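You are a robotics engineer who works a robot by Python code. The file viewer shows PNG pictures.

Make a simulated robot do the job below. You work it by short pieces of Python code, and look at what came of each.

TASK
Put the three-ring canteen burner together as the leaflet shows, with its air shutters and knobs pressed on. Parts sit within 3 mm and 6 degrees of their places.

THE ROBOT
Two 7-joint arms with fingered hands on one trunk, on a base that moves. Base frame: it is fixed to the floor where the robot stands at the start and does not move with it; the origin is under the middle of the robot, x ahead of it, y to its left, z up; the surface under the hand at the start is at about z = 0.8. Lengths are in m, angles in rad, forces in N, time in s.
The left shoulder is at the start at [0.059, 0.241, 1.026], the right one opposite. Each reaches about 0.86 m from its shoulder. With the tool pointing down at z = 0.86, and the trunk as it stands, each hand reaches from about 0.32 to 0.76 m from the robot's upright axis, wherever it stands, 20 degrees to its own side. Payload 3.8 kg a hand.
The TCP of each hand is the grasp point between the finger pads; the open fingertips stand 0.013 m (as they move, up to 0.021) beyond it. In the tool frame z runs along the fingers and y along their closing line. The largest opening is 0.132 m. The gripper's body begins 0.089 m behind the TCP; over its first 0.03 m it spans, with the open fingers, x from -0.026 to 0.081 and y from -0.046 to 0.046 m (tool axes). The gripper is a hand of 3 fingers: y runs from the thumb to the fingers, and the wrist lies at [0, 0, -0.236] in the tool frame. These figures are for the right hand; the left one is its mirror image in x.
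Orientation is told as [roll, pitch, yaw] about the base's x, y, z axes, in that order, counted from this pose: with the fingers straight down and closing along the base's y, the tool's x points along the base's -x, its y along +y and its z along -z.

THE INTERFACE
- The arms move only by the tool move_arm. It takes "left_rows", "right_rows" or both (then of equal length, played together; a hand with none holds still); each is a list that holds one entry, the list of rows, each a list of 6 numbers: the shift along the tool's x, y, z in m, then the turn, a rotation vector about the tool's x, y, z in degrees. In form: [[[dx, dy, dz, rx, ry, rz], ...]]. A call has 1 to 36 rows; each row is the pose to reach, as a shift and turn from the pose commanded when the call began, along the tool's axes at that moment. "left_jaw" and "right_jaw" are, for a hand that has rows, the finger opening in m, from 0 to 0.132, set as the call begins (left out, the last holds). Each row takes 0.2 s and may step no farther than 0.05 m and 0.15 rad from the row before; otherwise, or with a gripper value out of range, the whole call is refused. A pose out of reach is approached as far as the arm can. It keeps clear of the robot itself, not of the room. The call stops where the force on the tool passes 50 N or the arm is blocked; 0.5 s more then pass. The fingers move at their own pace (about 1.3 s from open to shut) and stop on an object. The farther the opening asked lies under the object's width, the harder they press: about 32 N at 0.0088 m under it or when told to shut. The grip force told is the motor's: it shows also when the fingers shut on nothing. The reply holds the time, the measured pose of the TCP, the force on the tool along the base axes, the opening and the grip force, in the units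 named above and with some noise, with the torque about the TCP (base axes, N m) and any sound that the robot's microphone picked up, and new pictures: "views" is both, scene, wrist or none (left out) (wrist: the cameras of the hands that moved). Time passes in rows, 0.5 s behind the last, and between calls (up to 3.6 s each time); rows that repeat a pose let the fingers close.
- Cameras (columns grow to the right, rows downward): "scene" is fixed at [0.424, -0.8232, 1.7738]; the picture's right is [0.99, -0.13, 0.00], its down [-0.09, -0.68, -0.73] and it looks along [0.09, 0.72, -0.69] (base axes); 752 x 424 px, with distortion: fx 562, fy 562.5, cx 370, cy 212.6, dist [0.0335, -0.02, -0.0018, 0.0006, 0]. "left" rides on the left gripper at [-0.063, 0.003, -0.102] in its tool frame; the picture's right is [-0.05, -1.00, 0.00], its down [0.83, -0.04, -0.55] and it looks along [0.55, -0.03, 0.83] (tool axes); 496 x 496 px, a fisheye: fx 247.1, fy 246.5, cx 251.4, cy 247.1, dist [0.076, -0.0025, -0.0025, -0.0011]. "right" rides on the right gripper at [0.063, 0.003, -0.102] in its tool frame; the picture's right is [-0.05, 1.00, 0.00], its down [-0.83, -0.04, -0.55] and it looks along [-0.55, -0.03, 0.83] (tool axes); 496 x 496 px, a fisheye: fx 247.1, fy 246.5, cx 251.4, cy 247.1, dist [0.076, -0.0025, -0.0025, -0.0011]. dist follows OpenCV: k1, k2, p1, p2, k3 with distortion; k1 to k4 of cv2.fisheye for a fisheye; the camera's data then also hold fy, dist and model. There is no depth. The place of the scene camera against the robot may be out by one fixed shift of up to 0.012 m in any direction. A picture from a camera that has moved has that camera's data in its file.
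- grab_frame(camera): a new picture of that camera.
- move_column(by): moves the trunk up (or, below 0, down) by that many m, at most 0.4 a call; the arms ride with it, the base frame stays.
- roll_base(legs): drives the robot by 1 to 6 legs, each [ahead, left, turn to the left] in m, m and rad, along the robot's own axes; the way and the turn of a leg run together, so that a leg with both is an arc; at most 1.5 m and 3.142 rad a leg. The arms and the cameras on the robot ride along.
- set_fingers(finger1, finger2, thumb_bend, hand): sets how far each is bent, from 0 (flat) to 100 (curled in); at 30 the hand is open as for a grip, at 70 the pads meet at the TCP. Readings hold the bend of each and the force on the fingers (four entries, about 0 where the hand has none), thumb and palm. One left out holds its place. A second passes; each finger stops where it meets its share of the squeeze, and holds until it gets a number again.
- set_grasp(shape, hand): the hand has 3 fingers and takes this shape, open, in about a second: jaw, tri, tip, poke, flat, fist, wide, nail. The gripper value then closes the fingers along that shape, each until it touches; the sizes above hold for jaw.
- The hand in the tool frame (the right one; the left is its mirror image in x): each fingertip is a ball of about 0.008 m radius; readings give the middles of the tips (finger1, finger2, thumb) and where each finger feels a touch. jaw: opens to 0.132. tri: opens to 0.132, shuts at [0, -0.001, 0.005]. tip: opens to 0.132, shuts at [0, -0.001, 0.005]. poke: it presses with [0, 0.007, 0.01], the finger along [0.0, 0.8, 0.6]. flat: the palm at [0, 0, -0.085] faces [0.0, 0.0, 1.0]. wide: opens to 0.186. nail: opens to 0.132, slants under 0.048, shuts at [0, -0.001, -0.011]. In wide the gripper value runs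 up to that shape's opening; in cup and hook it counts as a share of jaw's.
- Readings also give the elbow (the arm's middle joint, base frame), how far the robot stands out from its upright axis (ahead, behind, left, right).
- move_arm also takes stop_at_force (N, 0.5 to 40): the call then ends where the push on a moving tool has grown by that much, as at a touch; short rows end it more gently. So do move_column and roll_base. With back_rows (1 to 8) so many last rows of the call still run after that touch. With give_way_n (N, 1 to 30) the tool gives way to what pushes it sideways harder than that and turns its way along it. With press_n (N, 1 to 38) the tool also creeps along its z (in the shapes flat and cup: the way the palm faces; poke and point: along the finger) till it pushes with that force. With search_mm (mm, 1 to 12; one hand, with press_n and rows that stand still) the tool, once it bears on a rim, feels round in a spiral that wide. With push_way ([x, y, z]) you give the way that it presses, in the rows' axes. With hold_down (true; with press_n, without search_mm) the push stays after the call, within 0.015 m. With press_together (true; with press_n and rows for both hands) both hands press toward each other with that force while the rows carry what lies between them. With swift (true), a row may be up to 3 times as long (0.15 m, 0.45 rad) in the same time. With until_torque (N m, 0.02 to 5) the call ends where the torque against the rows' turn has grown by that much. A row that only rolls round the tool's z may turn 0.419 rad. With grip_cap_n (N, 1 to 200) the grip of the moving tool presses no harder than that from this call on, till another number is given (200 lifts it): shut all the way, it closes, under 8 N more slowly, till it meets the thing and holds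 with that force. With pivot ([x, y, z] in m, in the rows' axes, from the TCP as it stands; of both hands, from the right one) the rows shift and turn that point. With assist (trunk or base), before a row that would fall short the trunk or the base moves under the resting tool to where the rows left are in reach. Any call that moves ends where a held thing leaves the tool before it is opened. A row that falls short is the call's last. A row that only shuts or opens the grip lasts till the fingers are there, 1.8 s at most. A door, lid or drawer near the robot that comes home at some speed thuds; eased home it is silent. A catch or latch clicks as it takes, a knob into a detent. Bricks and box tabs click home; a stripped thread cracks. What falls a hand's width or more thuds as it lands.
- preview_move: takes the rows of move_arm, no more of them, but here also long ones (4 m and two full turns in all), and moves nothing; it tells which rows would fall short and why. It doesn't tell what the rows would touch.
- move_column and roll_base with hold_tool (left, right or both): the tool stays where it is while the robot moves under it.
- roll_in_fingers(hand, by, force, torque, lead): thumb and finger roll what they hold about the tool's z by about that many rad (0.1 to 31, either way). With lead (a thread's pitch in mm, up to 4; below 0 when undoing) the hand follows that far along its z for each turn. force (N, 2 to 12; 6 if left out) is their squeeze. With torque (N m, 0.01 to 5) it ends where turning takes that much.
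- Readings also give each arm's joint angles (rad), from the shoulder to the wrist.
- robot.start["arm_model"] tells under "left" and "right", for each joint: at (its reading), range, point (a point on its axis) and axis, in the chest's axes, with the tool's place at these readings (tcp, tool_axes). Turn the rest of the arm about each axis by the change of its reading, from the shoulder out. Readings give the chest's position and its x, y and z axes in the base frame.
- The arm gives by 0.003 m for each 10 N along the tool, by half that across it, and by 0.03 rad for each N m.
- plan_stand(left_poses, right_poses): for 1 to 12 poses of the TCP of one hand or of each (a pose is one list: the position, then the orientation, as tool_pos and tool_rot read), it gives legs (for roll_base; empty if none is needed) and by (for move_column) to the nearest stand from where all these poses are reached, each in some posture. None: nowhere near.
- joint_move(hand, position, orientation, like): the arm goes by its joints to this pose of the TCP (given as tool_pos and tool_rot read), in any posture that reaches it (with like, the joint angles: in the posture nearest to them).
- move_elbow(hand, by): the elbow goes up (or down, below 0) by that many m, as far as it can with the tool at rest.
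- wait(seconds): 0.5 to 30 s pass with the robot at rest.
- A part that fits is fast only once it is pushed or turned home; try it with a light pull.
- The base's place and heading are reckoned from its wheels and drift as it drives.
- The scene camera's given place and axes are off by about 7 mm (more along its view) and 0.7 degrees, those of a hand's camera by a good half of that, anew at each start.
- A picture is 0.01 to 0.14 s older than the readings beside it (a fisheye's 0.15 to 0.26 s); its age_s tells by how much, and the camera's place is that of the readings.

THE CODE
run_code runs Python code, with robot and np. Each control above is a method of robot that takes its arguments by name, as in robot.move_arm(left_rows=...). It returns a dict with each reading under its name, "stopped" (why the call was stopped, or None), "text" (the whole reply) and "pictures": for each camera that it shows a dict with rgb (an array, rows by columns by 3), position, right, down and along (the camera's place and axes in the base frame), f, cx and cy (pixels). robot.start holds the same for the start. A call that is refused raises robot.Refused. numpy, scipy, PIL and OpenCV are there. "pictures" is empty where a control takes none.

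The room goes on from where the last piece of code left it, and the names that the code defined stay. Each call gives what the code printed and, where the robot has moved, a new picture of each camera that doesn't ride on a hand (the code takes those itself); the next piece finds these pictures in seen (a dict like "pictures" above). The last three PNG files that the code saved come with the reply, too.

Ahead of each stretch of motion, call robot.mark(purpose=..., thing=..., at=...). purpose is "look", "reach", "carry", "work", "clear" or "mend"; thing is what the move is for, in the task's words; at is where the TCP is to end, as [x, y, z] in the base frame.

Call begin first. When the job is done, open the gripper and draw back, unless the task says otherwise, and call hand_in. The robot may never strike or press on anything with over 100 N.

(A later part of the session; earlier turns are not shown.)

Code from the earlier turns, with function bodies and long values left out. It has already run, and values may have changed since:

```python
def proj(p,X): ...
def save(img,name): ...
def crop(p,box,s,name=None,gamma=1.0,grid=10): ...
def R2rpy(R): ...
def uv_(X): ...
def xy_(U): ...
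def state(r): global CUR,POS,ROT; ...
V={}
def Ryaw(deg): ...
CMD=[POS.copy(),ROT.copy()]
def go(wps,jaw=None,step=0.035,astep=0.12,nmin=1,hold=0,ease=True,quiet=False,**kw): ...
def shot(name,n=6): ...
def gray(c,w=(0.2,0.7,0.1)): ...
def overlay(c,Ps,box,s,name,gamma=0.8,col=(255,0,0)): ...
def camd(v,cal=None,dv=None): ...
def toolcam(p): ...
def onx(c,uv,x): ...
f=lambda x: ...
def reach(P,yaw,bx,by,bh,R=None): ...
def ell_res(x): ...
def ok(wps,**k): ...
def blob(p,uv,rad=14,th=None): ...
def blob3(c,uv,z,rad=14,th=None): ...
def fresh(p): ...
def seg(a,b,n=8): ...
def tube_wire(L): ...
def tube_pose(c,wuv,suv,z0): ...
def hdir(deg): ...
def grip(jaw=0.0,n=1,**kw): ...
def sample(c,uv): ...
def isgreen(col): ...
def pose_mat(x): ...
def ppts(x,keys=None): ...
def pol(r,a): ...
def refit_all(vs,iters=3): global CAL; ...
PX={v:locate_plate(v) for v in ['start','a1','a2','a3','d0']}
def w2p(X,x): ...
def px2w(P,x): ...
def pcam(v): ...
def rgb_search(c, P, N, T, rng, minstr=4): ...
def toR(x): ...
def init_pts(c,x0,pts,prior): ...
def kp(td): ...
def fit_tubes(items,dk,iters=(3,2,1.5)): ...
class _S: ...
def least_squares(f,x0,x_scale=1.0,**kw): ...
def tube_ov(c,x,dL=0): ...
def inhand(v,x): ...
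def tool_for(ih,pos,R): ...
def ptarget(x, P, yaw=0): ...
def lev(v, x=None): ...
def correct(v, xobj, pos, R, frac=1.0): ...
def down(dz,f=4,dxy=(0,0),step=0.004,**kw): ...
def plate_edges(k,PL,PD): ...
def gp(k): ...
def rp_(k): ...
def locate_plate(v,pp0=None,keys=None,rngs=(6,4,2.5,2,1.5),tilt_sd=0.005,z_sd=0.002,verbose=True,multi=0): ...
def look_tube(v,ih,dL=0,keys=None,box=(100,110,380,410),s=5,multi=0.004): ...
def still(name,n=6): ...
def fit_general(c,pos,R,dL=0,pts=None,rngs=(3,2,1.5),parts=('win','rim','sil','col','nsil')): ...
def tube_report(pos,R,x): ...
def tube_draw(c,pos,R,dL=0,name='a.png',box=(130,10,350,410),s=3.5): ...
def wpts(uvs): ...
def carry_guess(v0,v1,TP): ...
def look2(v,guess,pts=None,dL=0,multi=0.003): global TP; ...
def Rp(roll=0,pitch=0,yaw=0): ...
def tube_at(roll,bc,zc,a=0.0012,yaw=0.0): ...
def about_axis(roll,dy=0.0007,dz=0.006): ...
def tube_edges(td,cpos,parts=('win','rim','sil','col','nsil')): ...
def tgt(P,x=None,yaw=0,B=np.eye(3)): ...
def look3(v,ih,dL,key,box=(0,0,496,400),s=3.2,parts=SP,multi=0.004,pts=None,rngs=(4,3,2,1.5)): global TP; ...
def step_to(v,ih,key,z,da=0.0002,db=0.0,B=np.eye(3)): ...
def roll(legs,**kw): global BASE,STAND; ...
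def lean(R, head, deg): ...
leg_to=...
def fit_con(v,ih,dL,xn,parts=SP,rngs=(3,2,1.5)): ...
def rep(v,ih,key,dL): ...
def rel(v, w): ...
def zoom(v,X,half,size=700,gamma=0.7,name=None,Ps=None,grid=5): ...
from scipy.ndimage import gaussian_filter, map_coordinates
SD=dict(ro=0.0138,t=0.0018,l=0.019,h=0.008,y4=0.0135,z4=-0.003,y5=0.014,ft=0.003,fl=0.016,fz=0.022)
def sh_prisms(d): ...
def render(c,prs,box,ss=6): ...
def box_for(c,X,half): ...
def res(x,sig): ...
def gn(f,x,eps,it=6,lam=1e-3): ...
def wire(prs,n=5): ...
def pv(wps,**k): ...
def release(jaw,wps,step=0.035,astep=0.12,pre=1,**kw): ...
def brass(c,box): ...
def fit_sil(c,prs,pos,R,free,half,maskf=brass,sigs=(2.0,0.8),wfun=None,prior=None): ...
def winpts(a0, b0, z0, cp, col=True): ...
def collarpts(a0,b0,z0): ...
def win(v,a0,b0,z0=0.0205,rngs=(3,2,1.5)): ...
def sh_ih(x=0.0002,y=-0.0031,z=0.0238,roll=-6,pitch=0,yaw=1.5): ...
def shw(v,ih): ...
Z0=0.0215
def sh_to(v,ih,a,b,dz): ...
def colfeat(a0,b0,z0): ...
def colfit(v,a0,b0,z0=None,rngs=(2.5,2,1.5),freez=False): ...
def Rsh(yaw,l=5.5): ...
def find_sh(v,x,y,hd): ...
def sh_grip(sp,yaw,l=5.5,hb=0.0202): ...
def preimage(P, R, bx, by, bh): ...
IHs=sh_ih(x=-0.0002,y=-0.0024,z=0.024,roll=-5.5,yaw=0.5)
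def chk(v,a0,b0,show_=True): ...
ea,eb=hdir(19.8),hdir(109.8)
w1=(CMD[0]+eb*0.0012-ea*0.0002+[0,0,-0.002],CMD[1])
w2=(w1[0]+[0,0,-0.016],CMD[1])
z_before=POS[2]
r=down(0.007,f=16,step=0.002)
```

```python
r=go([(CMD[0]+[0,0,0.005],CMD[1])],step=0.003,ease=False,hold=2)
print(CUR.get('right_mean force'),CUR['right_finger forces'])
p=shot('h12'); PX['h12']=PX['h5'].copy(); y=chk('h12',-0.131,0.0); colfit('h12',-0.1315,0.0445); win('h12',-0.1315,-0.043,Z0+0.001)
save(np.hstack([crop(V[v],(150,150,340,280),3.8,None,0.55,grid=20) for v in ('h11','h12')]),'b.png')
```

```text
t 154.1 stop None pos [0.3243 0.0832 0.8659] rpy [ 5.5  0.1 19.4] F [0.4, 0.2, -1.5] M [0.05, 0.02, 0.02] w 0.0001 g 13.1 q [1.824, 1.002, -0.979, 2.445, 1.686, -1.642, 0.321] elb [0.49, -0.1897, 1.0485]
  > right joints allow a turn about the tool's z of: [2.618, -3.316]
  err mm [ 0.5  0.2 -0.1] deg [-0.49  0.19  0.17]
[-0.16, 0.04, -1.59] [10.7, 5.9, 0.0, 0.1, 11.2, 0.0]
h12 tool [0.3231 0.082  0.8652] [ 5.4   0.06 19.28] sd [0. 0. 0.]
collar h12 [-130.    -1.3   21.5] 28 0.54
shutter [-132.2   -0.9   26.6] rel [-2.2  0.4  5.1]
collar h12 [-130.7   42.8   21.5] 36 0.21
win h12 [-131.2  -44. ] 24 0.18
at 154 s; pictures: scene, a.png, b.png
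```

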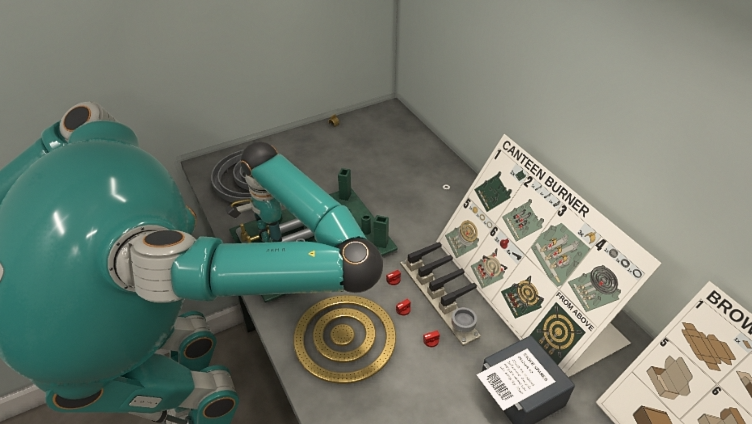

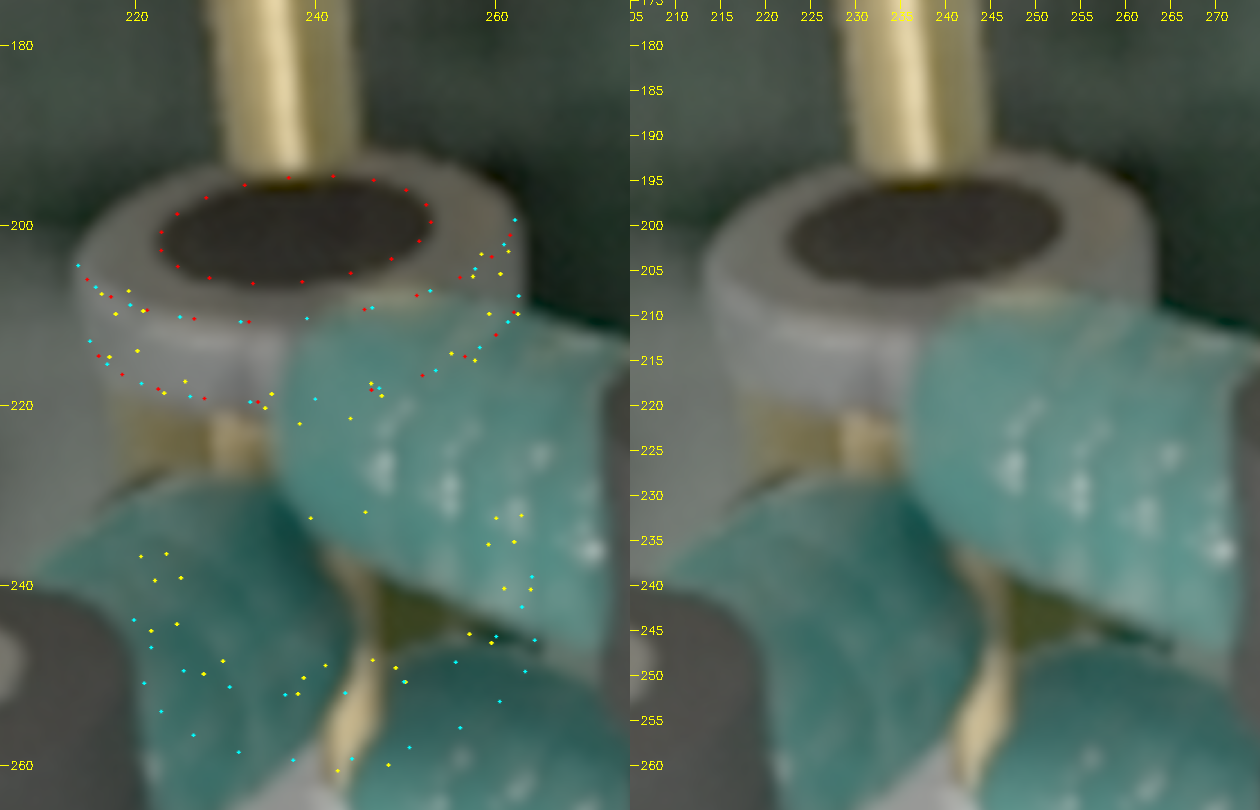

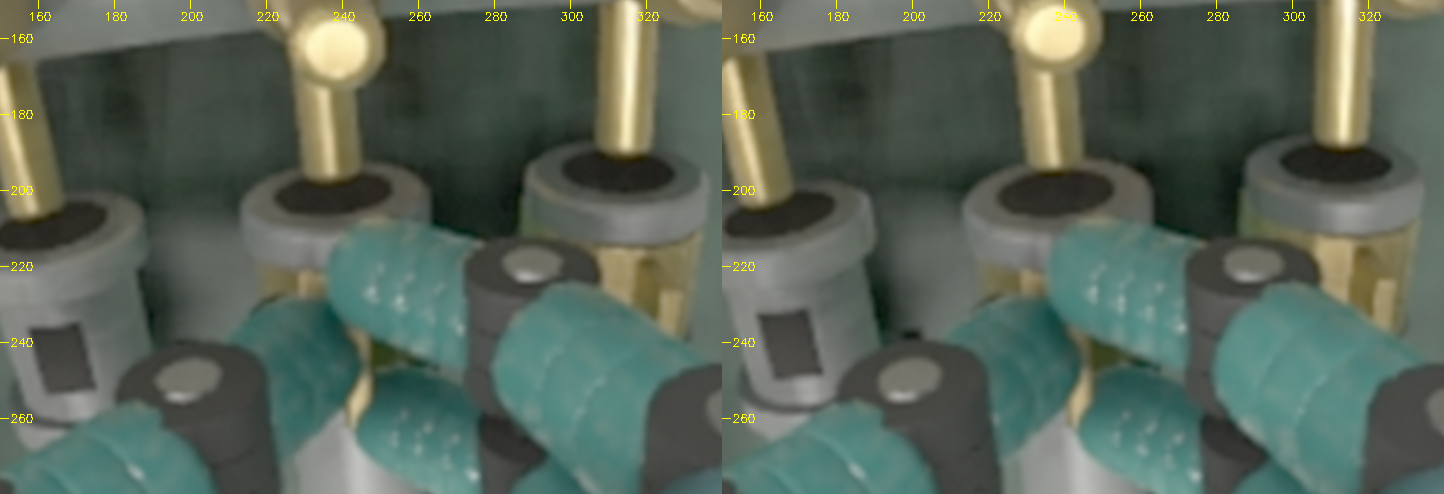

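```python
r=down(0.006,f=4,step=0.003)
end=CMD[0]+[0.006,0.0,0.078]
robot.mark(purpose='clear',thing='air shutter',at=list(map(float,end)))
release(0.014,[(CMD[0]+[0,-0.001,0.025],CMD[1]),(end,Ryaw(12))],step=0.025)
p=shot('h13'); PX['h13']=locate_plate('h13',pp0=PX['h5'],multi=0.002)
Ps=[]
for b in (0.044,0,-0.044):
    y=colfit('h13',-0.132,b); pos,R=tgt([y[0]+0.0004,y[1],Z0],PX['h13'])
    if b>-0.01: Ps.append(wire(sh_prisms(SD))@R.T+pos)
overlay(camd('h13'),[np.vstack(Ps)],(170,130,340,230),8,'a.png',0.6); overlay(camd('h13'),[ppts(PX['h13'])],(60,80,420,380),3,'b.png',0.65);
```

```text
t 155.4 stop stopped in row 3 (right hand): the force on the tool changed by as much as was asked; the commanded pose now lies on the row's line, as far along as the tool got pos [0.3239 0.0826 0.8629] rpy [ 5.5 -0.1 19.3] F [0.4, 0.5, -0.8] M [-0.02, 0.01, 0.02] w 0.0001 g 16.0 q [1.819, 1.0, -0.984, 2.447, 1.677, -1.642, 0.323] elb [0.4905, -0.1897, 1.0464]
  > right joints allow a turn about the tool's z of: [2.618, -3.316]
  > stopped in row 3 (right hand): the force on the tool changed by as much as was asked; the commanded pose now lies on the row's line, as far along as the tool got
t 157.7 stop None pos [0.3299 0.0837 0.9413] rpy [-0.1 -0.2 11.9] F [0.3, 0.3, -0.6] M [0.01, 0.0, 0.0] w 0.0139 g 0.0 q [2.039, 0.962, -0.922, 2.313, 1.934, -1.787, 0.469] elb [0.4885, -0.1594, 1.1041]
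  > right joints allow a turn about the tool's z of: [2.618, -3.491]
h13 tool [0.3278 0.0836 0.9424] [-0.06 -0.17 11.72] sd [0. 0. 0.]
plate h13 [0.4493 0.1267 0.815 ] [19.78  0.06  0.21] n 113 mad 0.23 score 406.0
collar h13 [-132.7   44.4   21.5] 37 0.29
collar h13 [-132.7    0.5   21.5] 37 0.28
collar h13 [-133.5  -42.9   21.5] 36 0.33
at 158 s; pictures: scene, a.png, b.png
```

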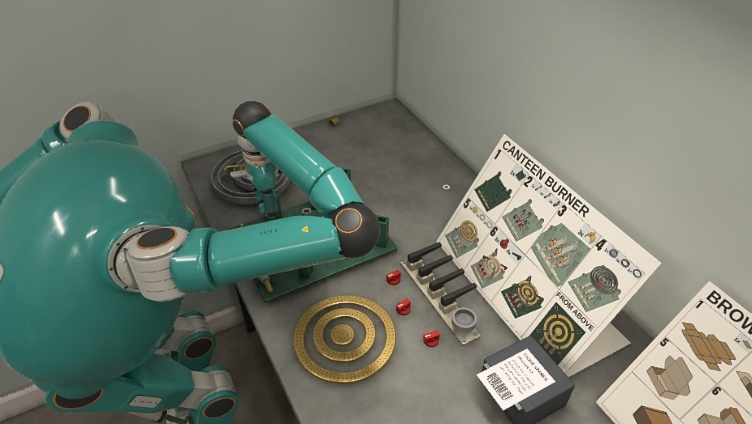

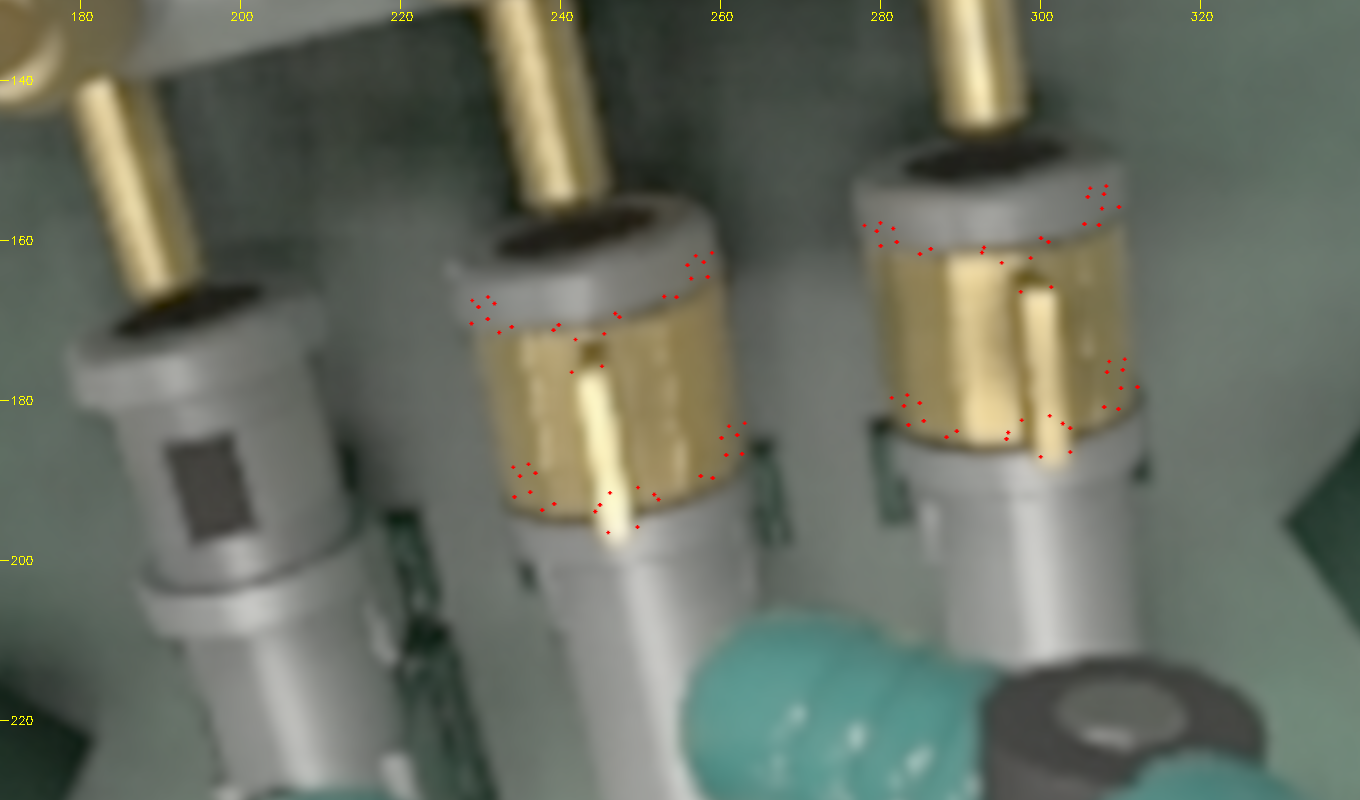

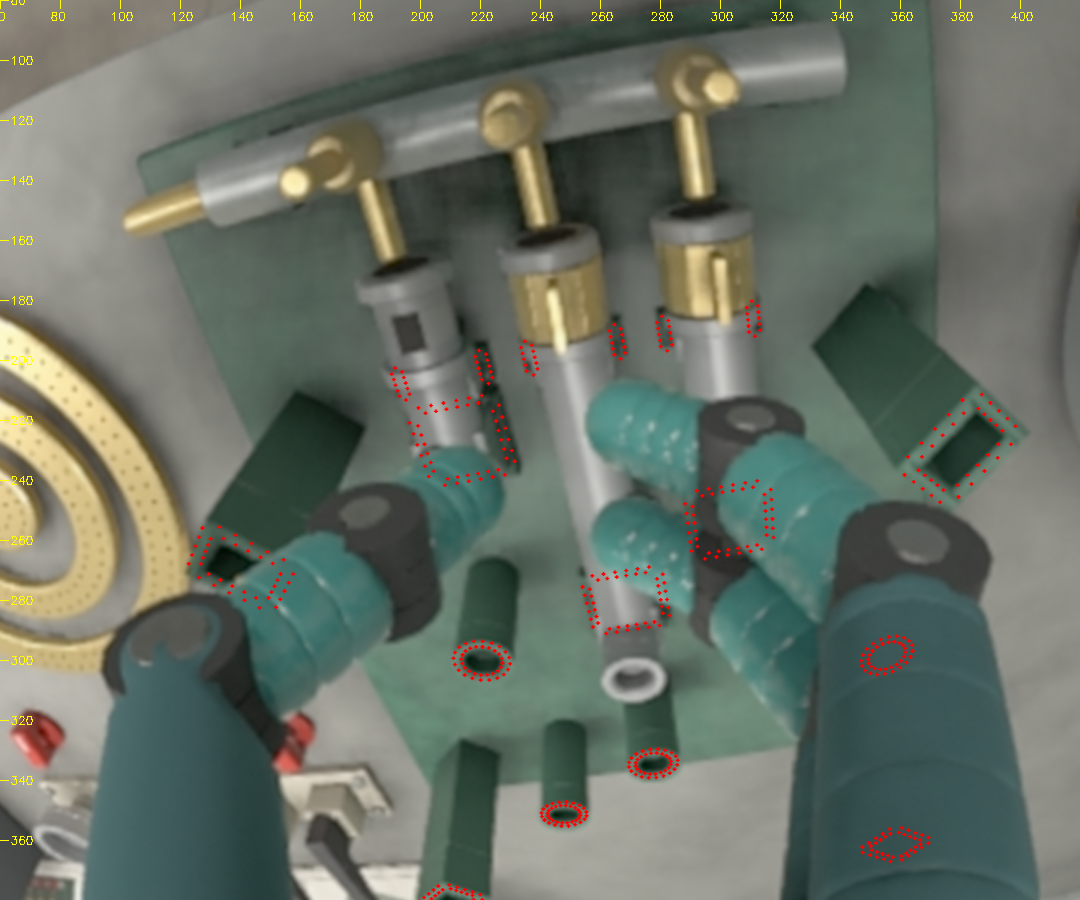

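```python
ims=[]
X=xy_([0.69,0.42,0.81]); print(X)
for v in ['f1','f2','h1','h2','c1','e0','g1','f0']:
    c=camd(v); 
    L1=np.array([xy_([u,0.417,0.8025]) for u in np.arange(0.55,0.85,0.01)])
    ims.append(zoom(v,xy_([0.63,0.42,0.81]),0.07,380,Ps=L1,grid=0,gamma=0.8))
save(np.vstack([np.hstack(ims[:4]),np.hstack(ims[4:])]),'a.png')
print(uv_([0.5096,0.6008,0.8]),uv_([0.5134,0.5975,0.8]))
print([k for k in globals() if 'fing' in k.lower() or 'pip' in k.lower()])
```

```text
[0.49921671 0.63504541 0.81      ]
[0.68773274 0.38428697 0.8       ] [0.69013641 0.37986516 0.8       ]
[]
at 158 s; pictures: a.png
```

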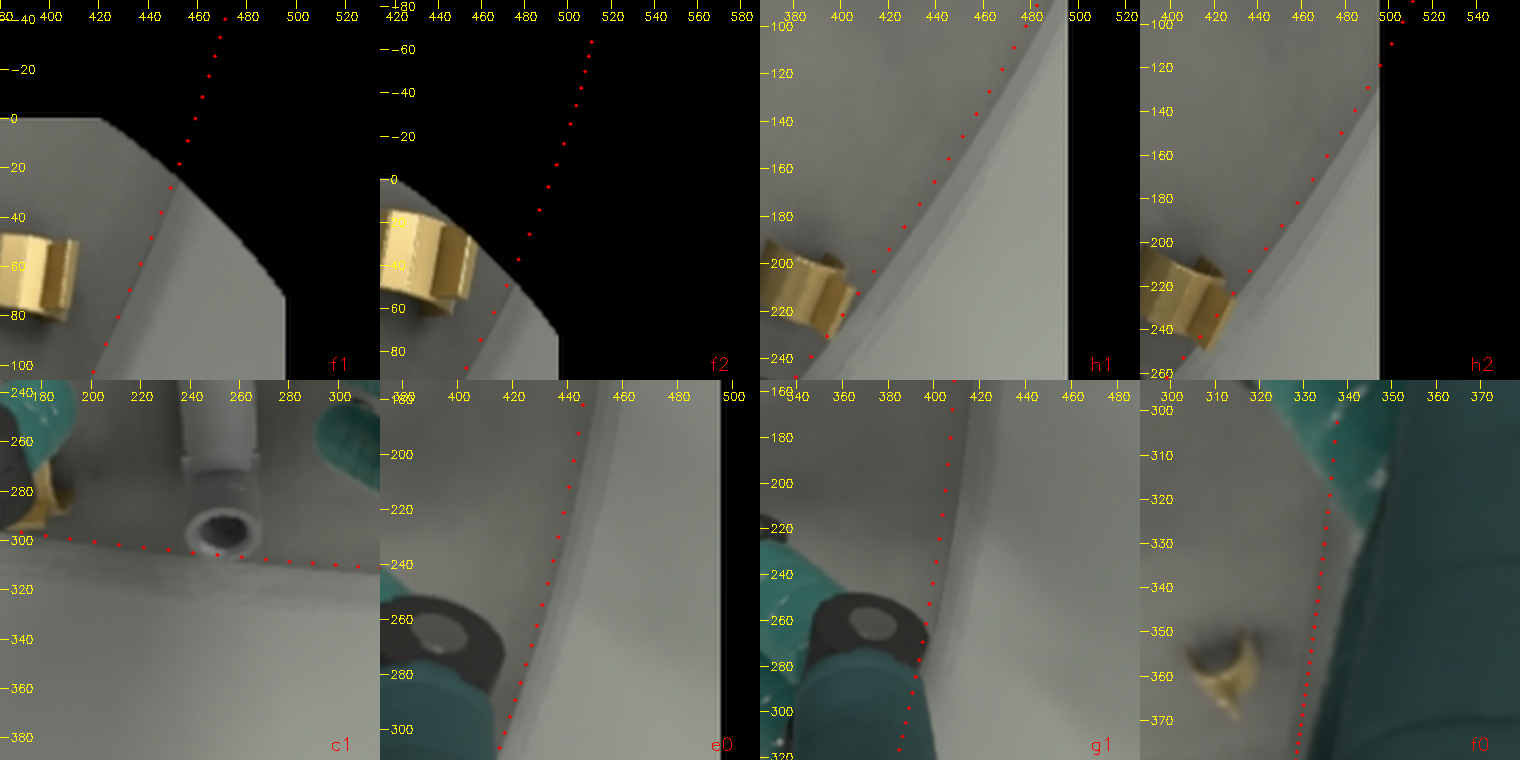

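```python
ims=[]
for v in ['f1','f2','h1','h2','g1','c1','e0','c0']:
    L1=np.array([xy_([0.905,0.42,z]) for z in np.arange(0.8025,0.95,0.02)]); L2=np.array([xy_([0.925,0.44,z]) for z in np.arange(0.8025,0.95,0.02)])
    o=zoom(v,xy_([0.905,0.42,0.86]),0.10,380,Ps=[L1,L2],grid=0,gamma=1.0)
    ims.append(np.clip((o.astype(float)-70)*2.6,0,255).astype(np.uint8))
save(np.vstack([np.hstack(ims[:4]),np.hstack(ims[4:])]),'a.png')
c=seen['scene']; crop(c,(340,60,450,140),9,'b.png',1.0,grid=10);
print(proj(c,xy_([0.905,0.42,0.8025])),proj(c,xy_([0.925,0.44,0.8025])))
```

```text
[394.88799826  98.58045899] [397.21514047  94.0324106 ]
at 158 s; pictures: a.png, b.png
```

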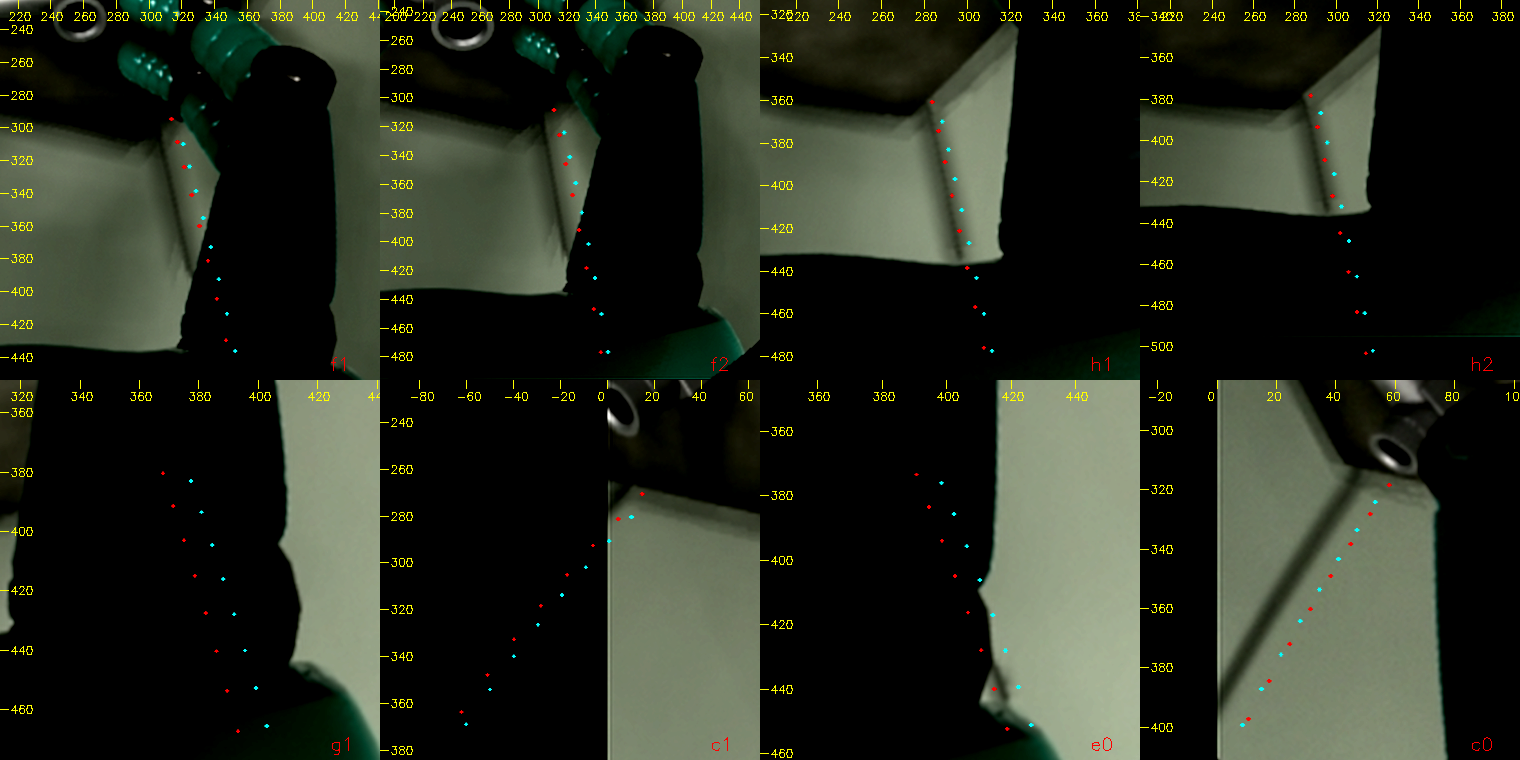

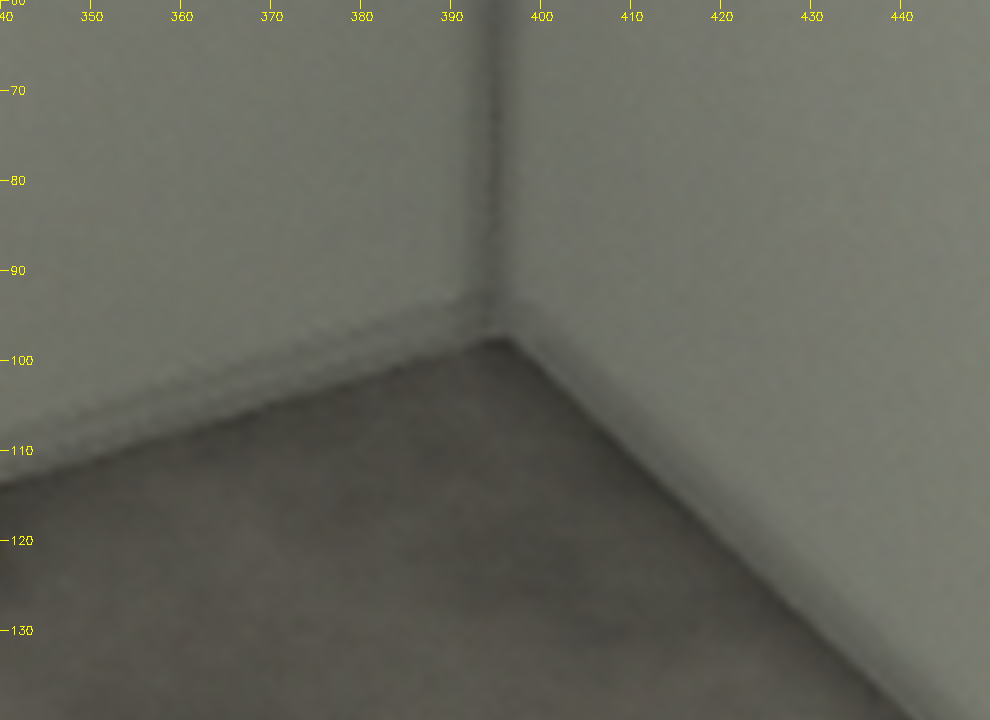

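```python
def darkline(c,zs,rng=0.06):
    g=gaussian_filter(gray(c),0.8); C=uv_(c['position'])[:2]; T=np.array([0.92,0.42]); d=(T-C)/np.linalg.norm(T-C); n=np.array([-d[1],d[0]])
    best=[]
    for s in np.arange(-rng,rng,0.0005):
        def val(s):
            q=T+n*s; U=proj(c,np.array([xy_([q[0],q[1],z]) for z in zs])); return np.median(map_coordinates(g,[U[:,1],U[:,0]],order=1,mode='nearest'))
        best.append((val(s)-min(val(s-0.012),val(s+0.012)),s))
    m,s=min(best); q=T+n*s; return C,q,m
Ls=[]
for v,zs in [('f1',(0.82,0.87)),('f2',(0.82,0.86)),('h1',(0.83,0.88)),('h2',(0.82,0.85)),('c0',(0.83,0.92)),('b1',(0.83,0.92)),('a4',(0.83,0.92)),('scene',(0.86,1.05))]:
    c=seen['scene'] if v=='scene' else camd(v)
    C,q,m=darkline(c,np.linspace(*zs,15)); Ls.append((C,q)); d=q-C
    print(v,C.round(3),q.round(4),round(m,1),'u at v=.42/.44/.46',[round(C[0]+d[0]*(vv-C[1])/d[1],4) for vv in (0.42,0.44,0.46)])
```

```text
f1 [0.75  0.298] [0.9212 0.4184] -18.8 u at v=.42/.44/.46 [np.float64(0.9235), np.float64(0.9518), np.float64(0.9802)]
f2 [0.757 0.305] [0.9203 0.4196] -17.8 u at v=.42/.44/.46 [np.float64(0.9209), np.float64(0.9494), np.float64(0.9779)]
h1 [0.676 0.244] [0.9168 0.4245] -29.1 u at v=.42/.44/.46 [np.float64(0.9108), np.float64(0.9375), np.float64(0.9642)]
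h2 [0.679 0.246] [0.9177 0.4232] -27.9 u at v=.42/.44/.46 [np.float64(0.9133), np.float64(0.9402), np.float64(0.9672)]
c0 [0.633 0.123] [0.9232 0.4169] -30.3 u at v=.42/.44/.46 [np.float64(0.9263), np.float64(0.9461), np.float64(0.9658)]
b1 [0.633 0.121] [0.9229 0.4172] -30.7 u at v=.42/.44/.46 [np.float64(0.9256), np.float64(0.9452), np.float64(0.9648)]
a4 [0.633 0.121] [0.9218 0.4183] -31.2 u at v=.42/.44/.46 [np.float64(0.9235), np.float64(0.9429), np.float64(0.9624)]
scene [ 0.109 -0.92 ] [0.905  0.4291] -17.1 u at v=.42/.44/.46 [np.float64(0.8997), np.float64(0.9115), np.float64(0.9233)]
at 158 s; pictures: none, as the robot has not moved
```

```python
tc=toolcam(V['h1'])
for n,uv,xx in [('f DIP o',(308,219),0.0215),('f PIP o',(364,262),0.0225),('f PIP edge',(388,266),0.0225),('f DIP edge',(326,222),0.0215),('f DIP c',(291.5,219.5),0.0215),('f PIP c',(348,259),0.0225),('t DIP o',(184,251),0.0105),('t PIP o',(118,293),0.0115),('t PIP edge',(99,299),0.0115),('t DIP edge',(165.5,256),0.0105),('t DIP c',(199,250),0.0105),('t PIP c',(131,289),0.0115)]:
    print(n,(onx(tc,uv,xx)*1000).round(1))
print('open .039'); 
for n,uv,xx in [('f DIP',(338,221),0.0215),('f PIP',(390,265),0.0225),('t DIP',(160,254),0.0105),('t PIP',(98,297),0.0115)]: print(n,(onx(tc,uv,xx)*1000).round(1))
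print('open .132'); 
for n,uv,xx in [('f DIP',(387,222),0.0215),('f PIP',(410,270),0.0225),('t DIP',(116,254),0.0105),('t PIP',(86,302),0.0115)]: print(n,(onx(tc,uv,xx)*1000).round(1))
crop(V['h1'],(0,0,496,496),2,'a.png',0.7,grid=50);
```

```text
f DIP o [ 21.5  28.4 -13.8]
f PIP o [ 22.5  40.2 -46.1]
f PIP edge [ 22.5  47.4 -48.9]
f DIP edge [ 21.5  35.3 -17. ]
f DIP c [ 21.5  21.5 -13.6]
f PIP c [ 22.5  35.4 -44. ]
t DIP o [ 10.5 -25.4 -16.7]
t PIP o [ 11.5 -45.1 -44.1]
t PIP edge [ 11.5 -52.  -47.5]
t DIP edge [ 10.5 -33.1 -19.9]
t DIP c [ 10.5 -18.6 -16.5]
t PIP c [ 11.5 -40.4 -42. ]
open .039
f DIP [ 21.5  40.6 -16.5]
f PIP [ 22.5  48.3 -48.5]
t DIP [ 10.5 -36.3 -18.2]
t PIP [ 11.5 -53.  -46.4]
open .132
f DIP [ 21.5  62.2 -18.7]
f PIP [ 22.5  54.  -51.7]
t DIP [ 10.5 -59.8 -16.5]
t PIP [ 11.5 -57.1 -49.2]
at 158 s; pictures: a.png
```

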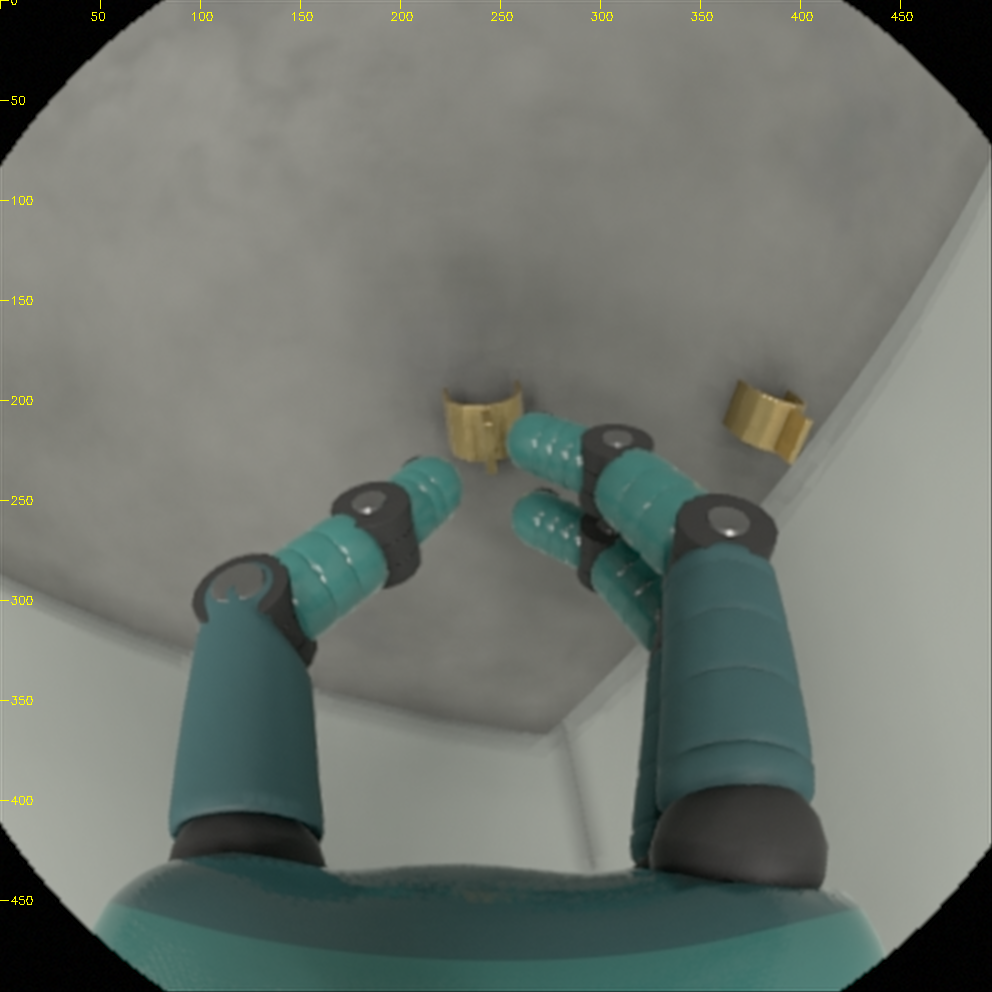

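```python
s1p=np.array([0.511,0.5995,0.809])
G,Rg=sh_grip(s1p,36.8,l=20,hb=0.020)
robot.mark(purpose='reach',thing='air shutter',at=list(map(float,G)))
r=roll([leg_to(-0.004,0.038,68)])
off=-hdir(110.5)
wps=[(np.array([0.38,0.44,0.935]),Rsh(48,8)),(G+off*0.035+[-0.012,-0.005,0.05],Rg),(G+off*0.010+[0,0,0.026],Rg)]
if ok(wps) and ok(wps+[(G,Rg)]):
    go(wps,jaw=0.009,step=0.032)
    p=still('i1'); c=camd('i1')
    sp,sR,yaw=find_sh('i1',0.511,0.5995,36.8)
    L1=np.array([xy_([u,0.42,0.8025]) for u in np.arange(0.55,0.85,0.01)])
    overlay(c,[wire(sh_prisms(SD))@sR.T+sp,L1],(140,80,400,320),4,'a.png',0.7)
```

```text
t 160.1 stop None pos [0.1932 0.3169 0.9395] rpy [-0.2 -0.1 58.5] F [0.2, 0.0, 0.5] M [-0.01, 0.0, 0.01] w 0.0139 g 0.1 q [2.039, 0.962, -0.923, 2.313, 1.934, -1.787, 0.468] elb [0.4799, 0.2659, 1.105]
base [-0.0041  0.0404  1.195 ] 68.5 [0.01  0.039 0.   ] [0.014, 0.0859, 1.0497]
cmd-meas [-3.1  0.6  1.4]
t 163.8 stop None pos [0.5206 0.5862 0.8613] rpy [20.1 -0.2 36.4] F [0.9, -0.7, -1.0] M [0.04, 0.01, 0.01] w 0.008 g 0.0 q [1.773, 1.056, -0.925, 0.967, 1.627, -1.471, -0.721] elb [0.5132, 0.23, 1.0389]
  > right joints allow a turn about the tool's z of: [3.665, -2.269]
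  err mm [ 5.4 -2.9  1.7] deg [ 0.15 -0.11 -0.36]
F [0.8, -0.4, 0.2] M [0.0, 0.0, 0.0] w 0.008 g 0.0
i1 tool [0.5202 0.5852 0.8605] [19.98 -0.1  36.44] sd [0. 0. 0.]
sil rms 5.19
i1 [0.5082 0.6004 0.809 ] 37.5 in tool [ 0.7  0.6 55. ]
at 164 s; pictures: scene, a.png
```

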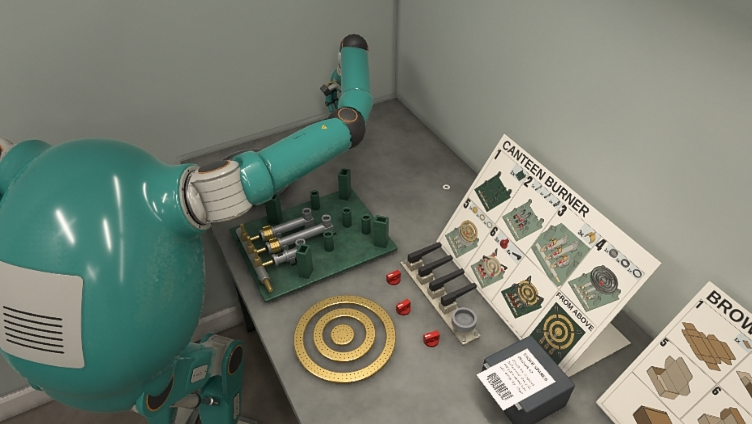

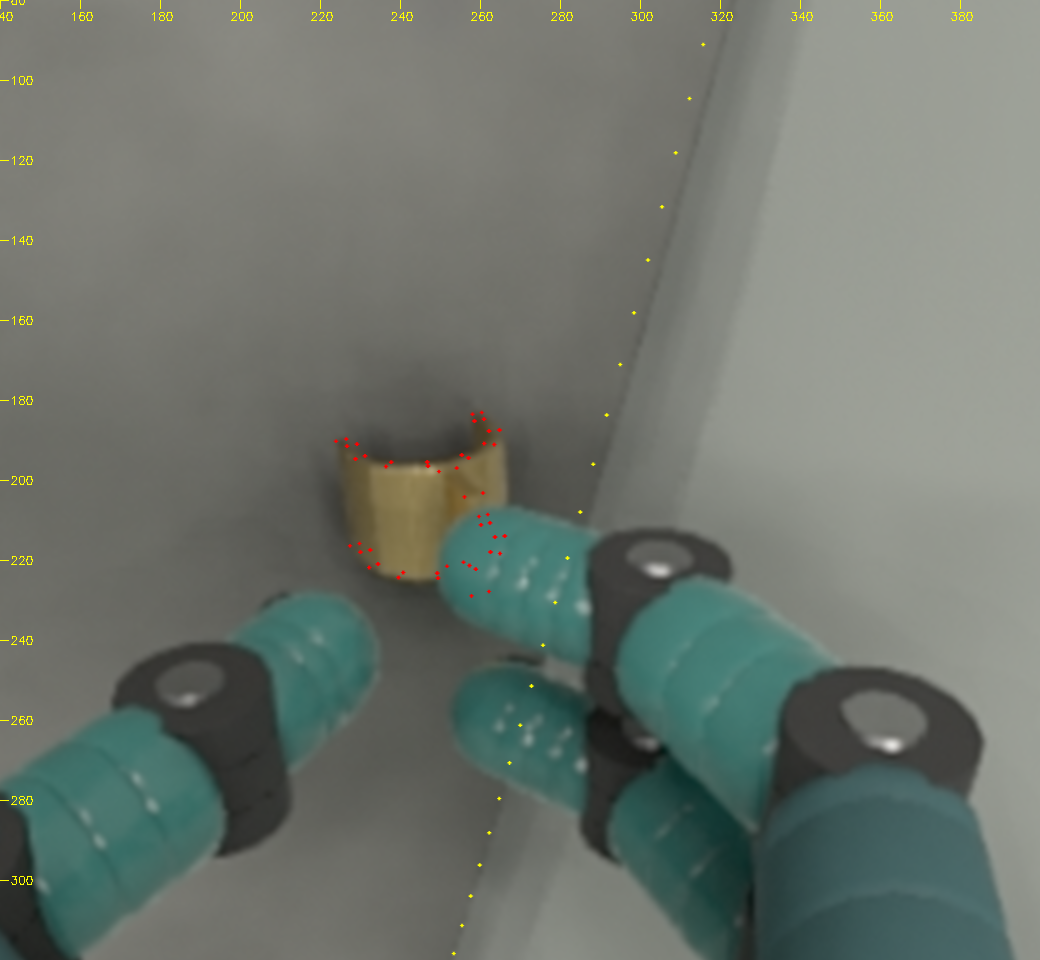

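```python
w=rel('i1',sh_grip(sp,yaw,l=20,hb=0.020)); print(w[0]-CMD[0])
go([(w[0]+[0,0,0.013]+off*0.001,w[1]),w],step=0.009,stop_at_force=3)
p=still('i2'); sp,sR,yaw=find_sh('i2',sp[0],sp[1],yaw); print('want',sh_grip(sp,yaw,l=20,hb=0.020)[0]-p['tp'],CUR['right_finger forces'])
zoom('i2',sp+[0,0,0.014],0.028,800,name='a.png',Ps=wire(sh_prisms(SD))@sR.T+sp);
```

```text
[-0.01120925  0.01425159 -0.02697794]
t 166.1 stop None pos [0.5096 0.6005 0.8337] rpy [19.9 -0.2 37.6] F [-1.0, -0.1, -0.3] M [-0.03, -0.01, 0.0] w 0.008 g 0.1 q [1.759, 0.988, -0.932, 0.906, 1.602, -1.435, -0.756] elb [0.4986, 0.2438, 1.0278]
  > right joints allow a turn about the tool's z of: [3.665, -2.094]
  err mm [ 5.6 -2.9  1.1] deg [ 0.11 -0.27 -0.18]
F [-0.2, -0.1, 1.6] M [-0.01, 0.01, 0.03] w 0.008 g 0.1
i2 tool [0.5089 0.5995 0.834 ] [19.86  0.09 37.5 ] sd [0. 0. 0.]
sil rms 5.81
i2 [0.508  0.6006 0.809 ] 38.2 in tool [-0.  -7.2 24. ]
want [-0.00011707  0.00011823 -0.00049538] [0.1, 0.1, 0.1, 0.1, 0.0, 0.0]
at 167 s; pictures: scene, a.png
```

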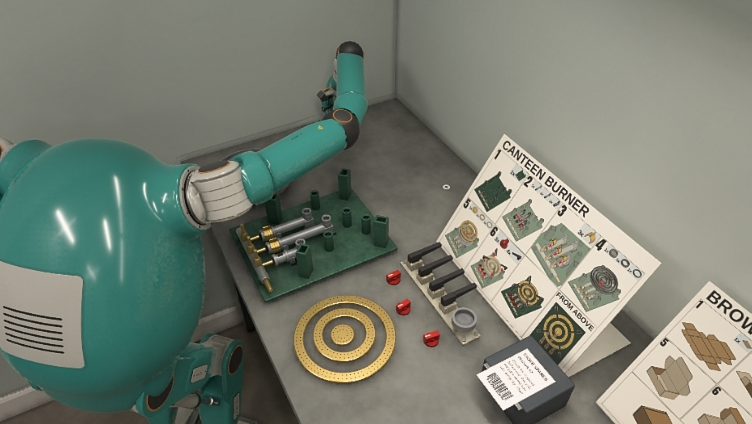

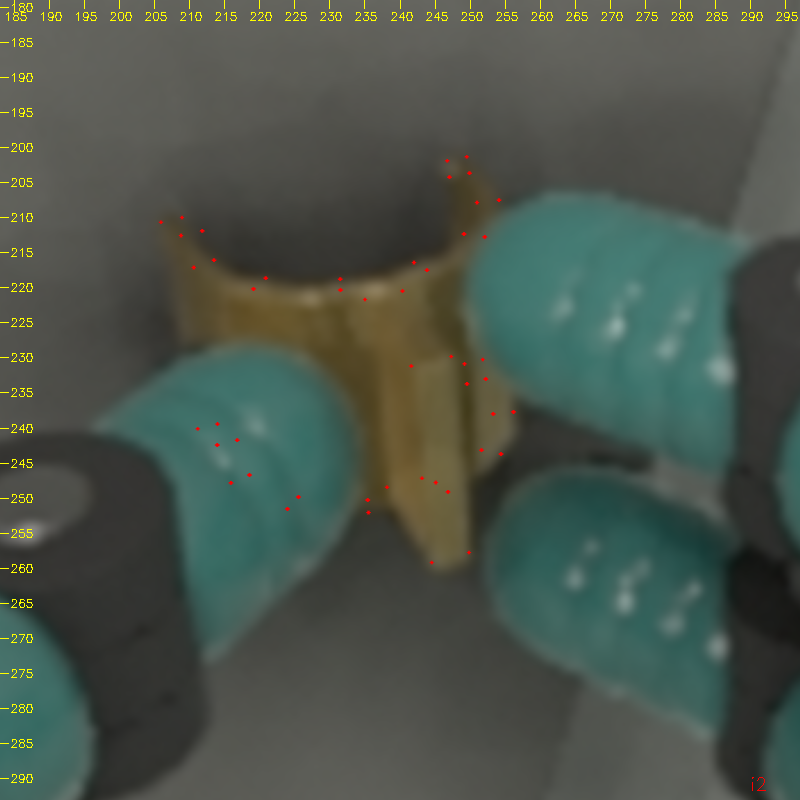

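```python
r=grip(0.0,grip_cap_n=18)
p=still('i3'); print(CUR['right_finger forces'],CUR['right_touch'])
crop(p,(190,180,290,280),9,'a.png',0.6,grid=5);
```

```text
t 167.7 stop None pos [0.5108 0.6002 0.8352] rpy [19.9 -0.1 37.5] F [1.1, -1.4, 2.7] M [-0.03, -0.12, -0.01] w 0.0018 g 17.6 q [1.759, 0.991, -0.932, 0.908, 1.602, -1.436, -0.754] elb [0.5009, 0.2417, 1.0275]
  > right joints allow a turn about the tool's z of: [3.665, -2.094]
  tips [[0.0122, 0.0076, 0.0038], [-0.0121, 0.0083, 0.0047], [0.0005, -0.0065, 0.0037]] [7.0, 8.0, 0.1, 0.0, 15.6, 0.0]
F [1.0, -1.3, 3.4] M [-0.05, -0.07, -0.03] w 0.0016 g 18.2
i3 tool [0.5104 0.6004 0.8345] [19.83 -0.09 37.54] sd [0. 0. 0.]
[6.8, 7.8, 0.0, 0.0, 15.8, 0.0] [[0.0072, 0.0038, 0.0042], [-0.0095, 0.0019, 0.0046], [-0.0021, -0.0026, 0.0071]]
at 168 s; pictures: scene, a.png
```

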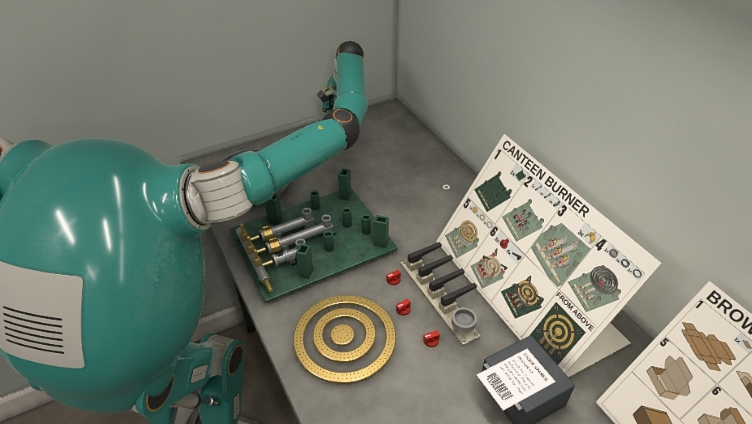

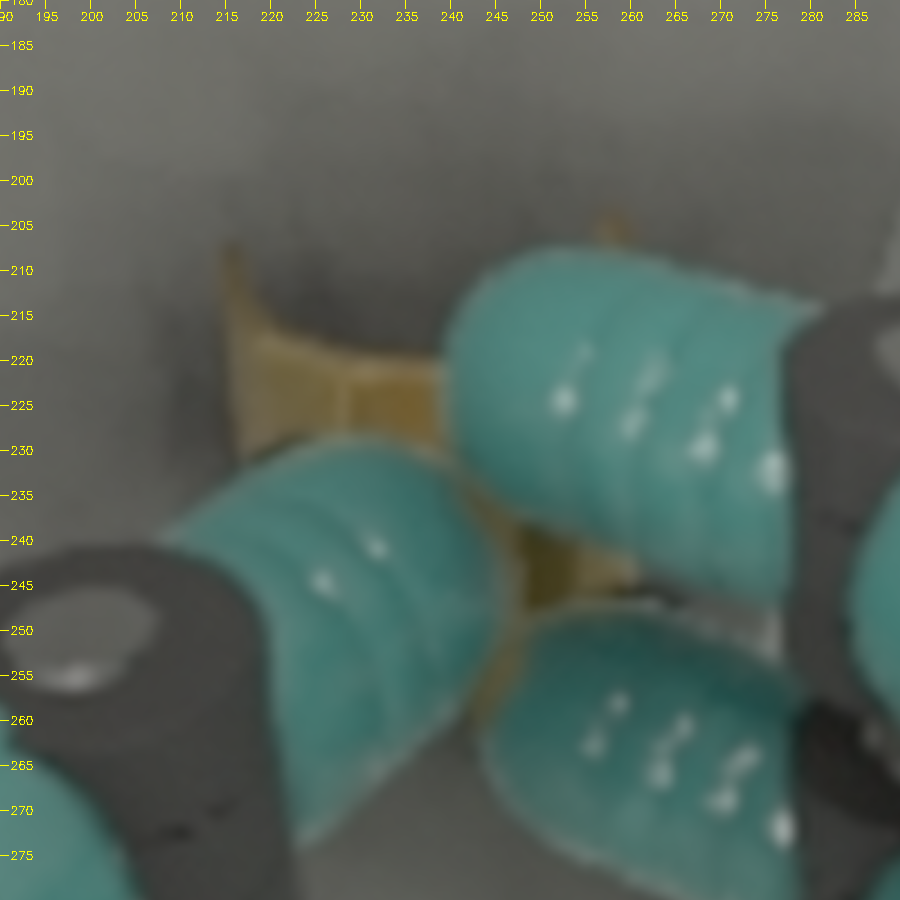

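```python
x=PX['h13'].copy(); x[4:]=0
fin_=px2w([-0.1325,-0.0435,0.046],x); Rm=Rsh(np.degrees(x[3]),6)
BF=(-0.002,0.018,17)
pi=preimage(fin_+[0.018,0.004,0.09],Rm,*BF); print(pi[0],np.degrees(R2rpy(pi[1])))
wps=[(CMD[0]-0.035*CMD[1][:,2],CMD[1]),(np.array([0.42,0.46,0.935]),Rsh(48,12)),pi]
if ok(wps):
    robot.mark(purpose='carry',thing='air shutter',at=list(map(float,fin_)))
    go(wps)
    print(CUR['right_finger forces'])
    if sum(CUR['right_finger forces'])>10:
        r=roll([leg_to(*BF)]); CMD[:]=[POS.copy(),ROT.copy()]
        w=(fin_+[0,0,0.04],Rm)
        if ok([w],step=0.02):
            go([w],step=0.02)
            p=still('i4'); PX['i4']=locate_plate('i4',pp0=PX['h5'],multi=0.006)
            overlay(camd('i4'),[ppts(PX['i4'])],(60,100,440,400),3,'a.png',0.65)
            crop(p,(195,170,285,265),9,'b.png',0.6,grid=5)
```

```text
[0.19866923 0.33833144 0.95103955] [ 6.         0.        71.2479485]
t 171.7 stop None pos [0.2029 0.3383 0.9523] rpy [ 6.  -0.1 70.6] F [0.8, -0.7, -0.7] M [0.0, -0.01, -0.02] w 0.0 g 18.5 q [1.979, 1.035, -0.841, 2.267, 1.925, -1.752, 0.136] elb [0.5002, 0.244, 1.0926]
  > right joints allow a turn about the tool's z of: [2.967, -3.142]
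  err mm [ 4.2 -0.   1.3] deg [ 0.11 -0.02 -0.6 ]
[0.1, 10.8, 0.0, 0.1, 15.9, 0.0]
t 174.4 stop None pos [0.3567 0.0498 0.9515] rpy [ 6.1  0.  20.1] F [0.0, -0.5, -0.2] M [0.0, -0.01, -0.02] w 0.0 g 18.1 q [1.977, 1.037, -0.84, 2.267, 1.925, -1.751, 0.134] elb [0.4771, -0.2384, 1.0949]
base [-0.0013  0.0238  0.315 ] 18.0 [0.007 0.023 0.   ] [0.043, 0.0355, 1.0478]
cmd-meas [ 0.9  7.6 -0.5]
t 175.6 stop None pos [0.3384 0.0386 0.9025] rpy [ 6.1  0.  19.8] F [0.3, -1.0, 0.8] M [0.03, 0.02, -0.02] w 0.0 g 18.0 q [1.88, 1.04, -0.888, 2.396, 1.815, -1.684, 0.206] elb [0.4736, -0.2463, 1.0661]
  > right joints allow a turn about the tool's z of: [2.793, -3.142]
  err mm [-1.  -2.4  1.5] deg [ 0.12  0.04 -0.01]
F [-0.5, -0.5, -0.2] M [-0.01, 0.01, -0.01] w 0.0 g 17.6
i4 tool [0.3384 0.0392 0.9033] [ 6.06  0.04 19.67] sd [0. 0. 0.]
plate i4 [0.4503 0.1281 0.8136] [19.63 -0.22  0.2 ] n 102 mad 0.25 score 366.0
at 176 s; pictures: scene, a.png, b.png
```

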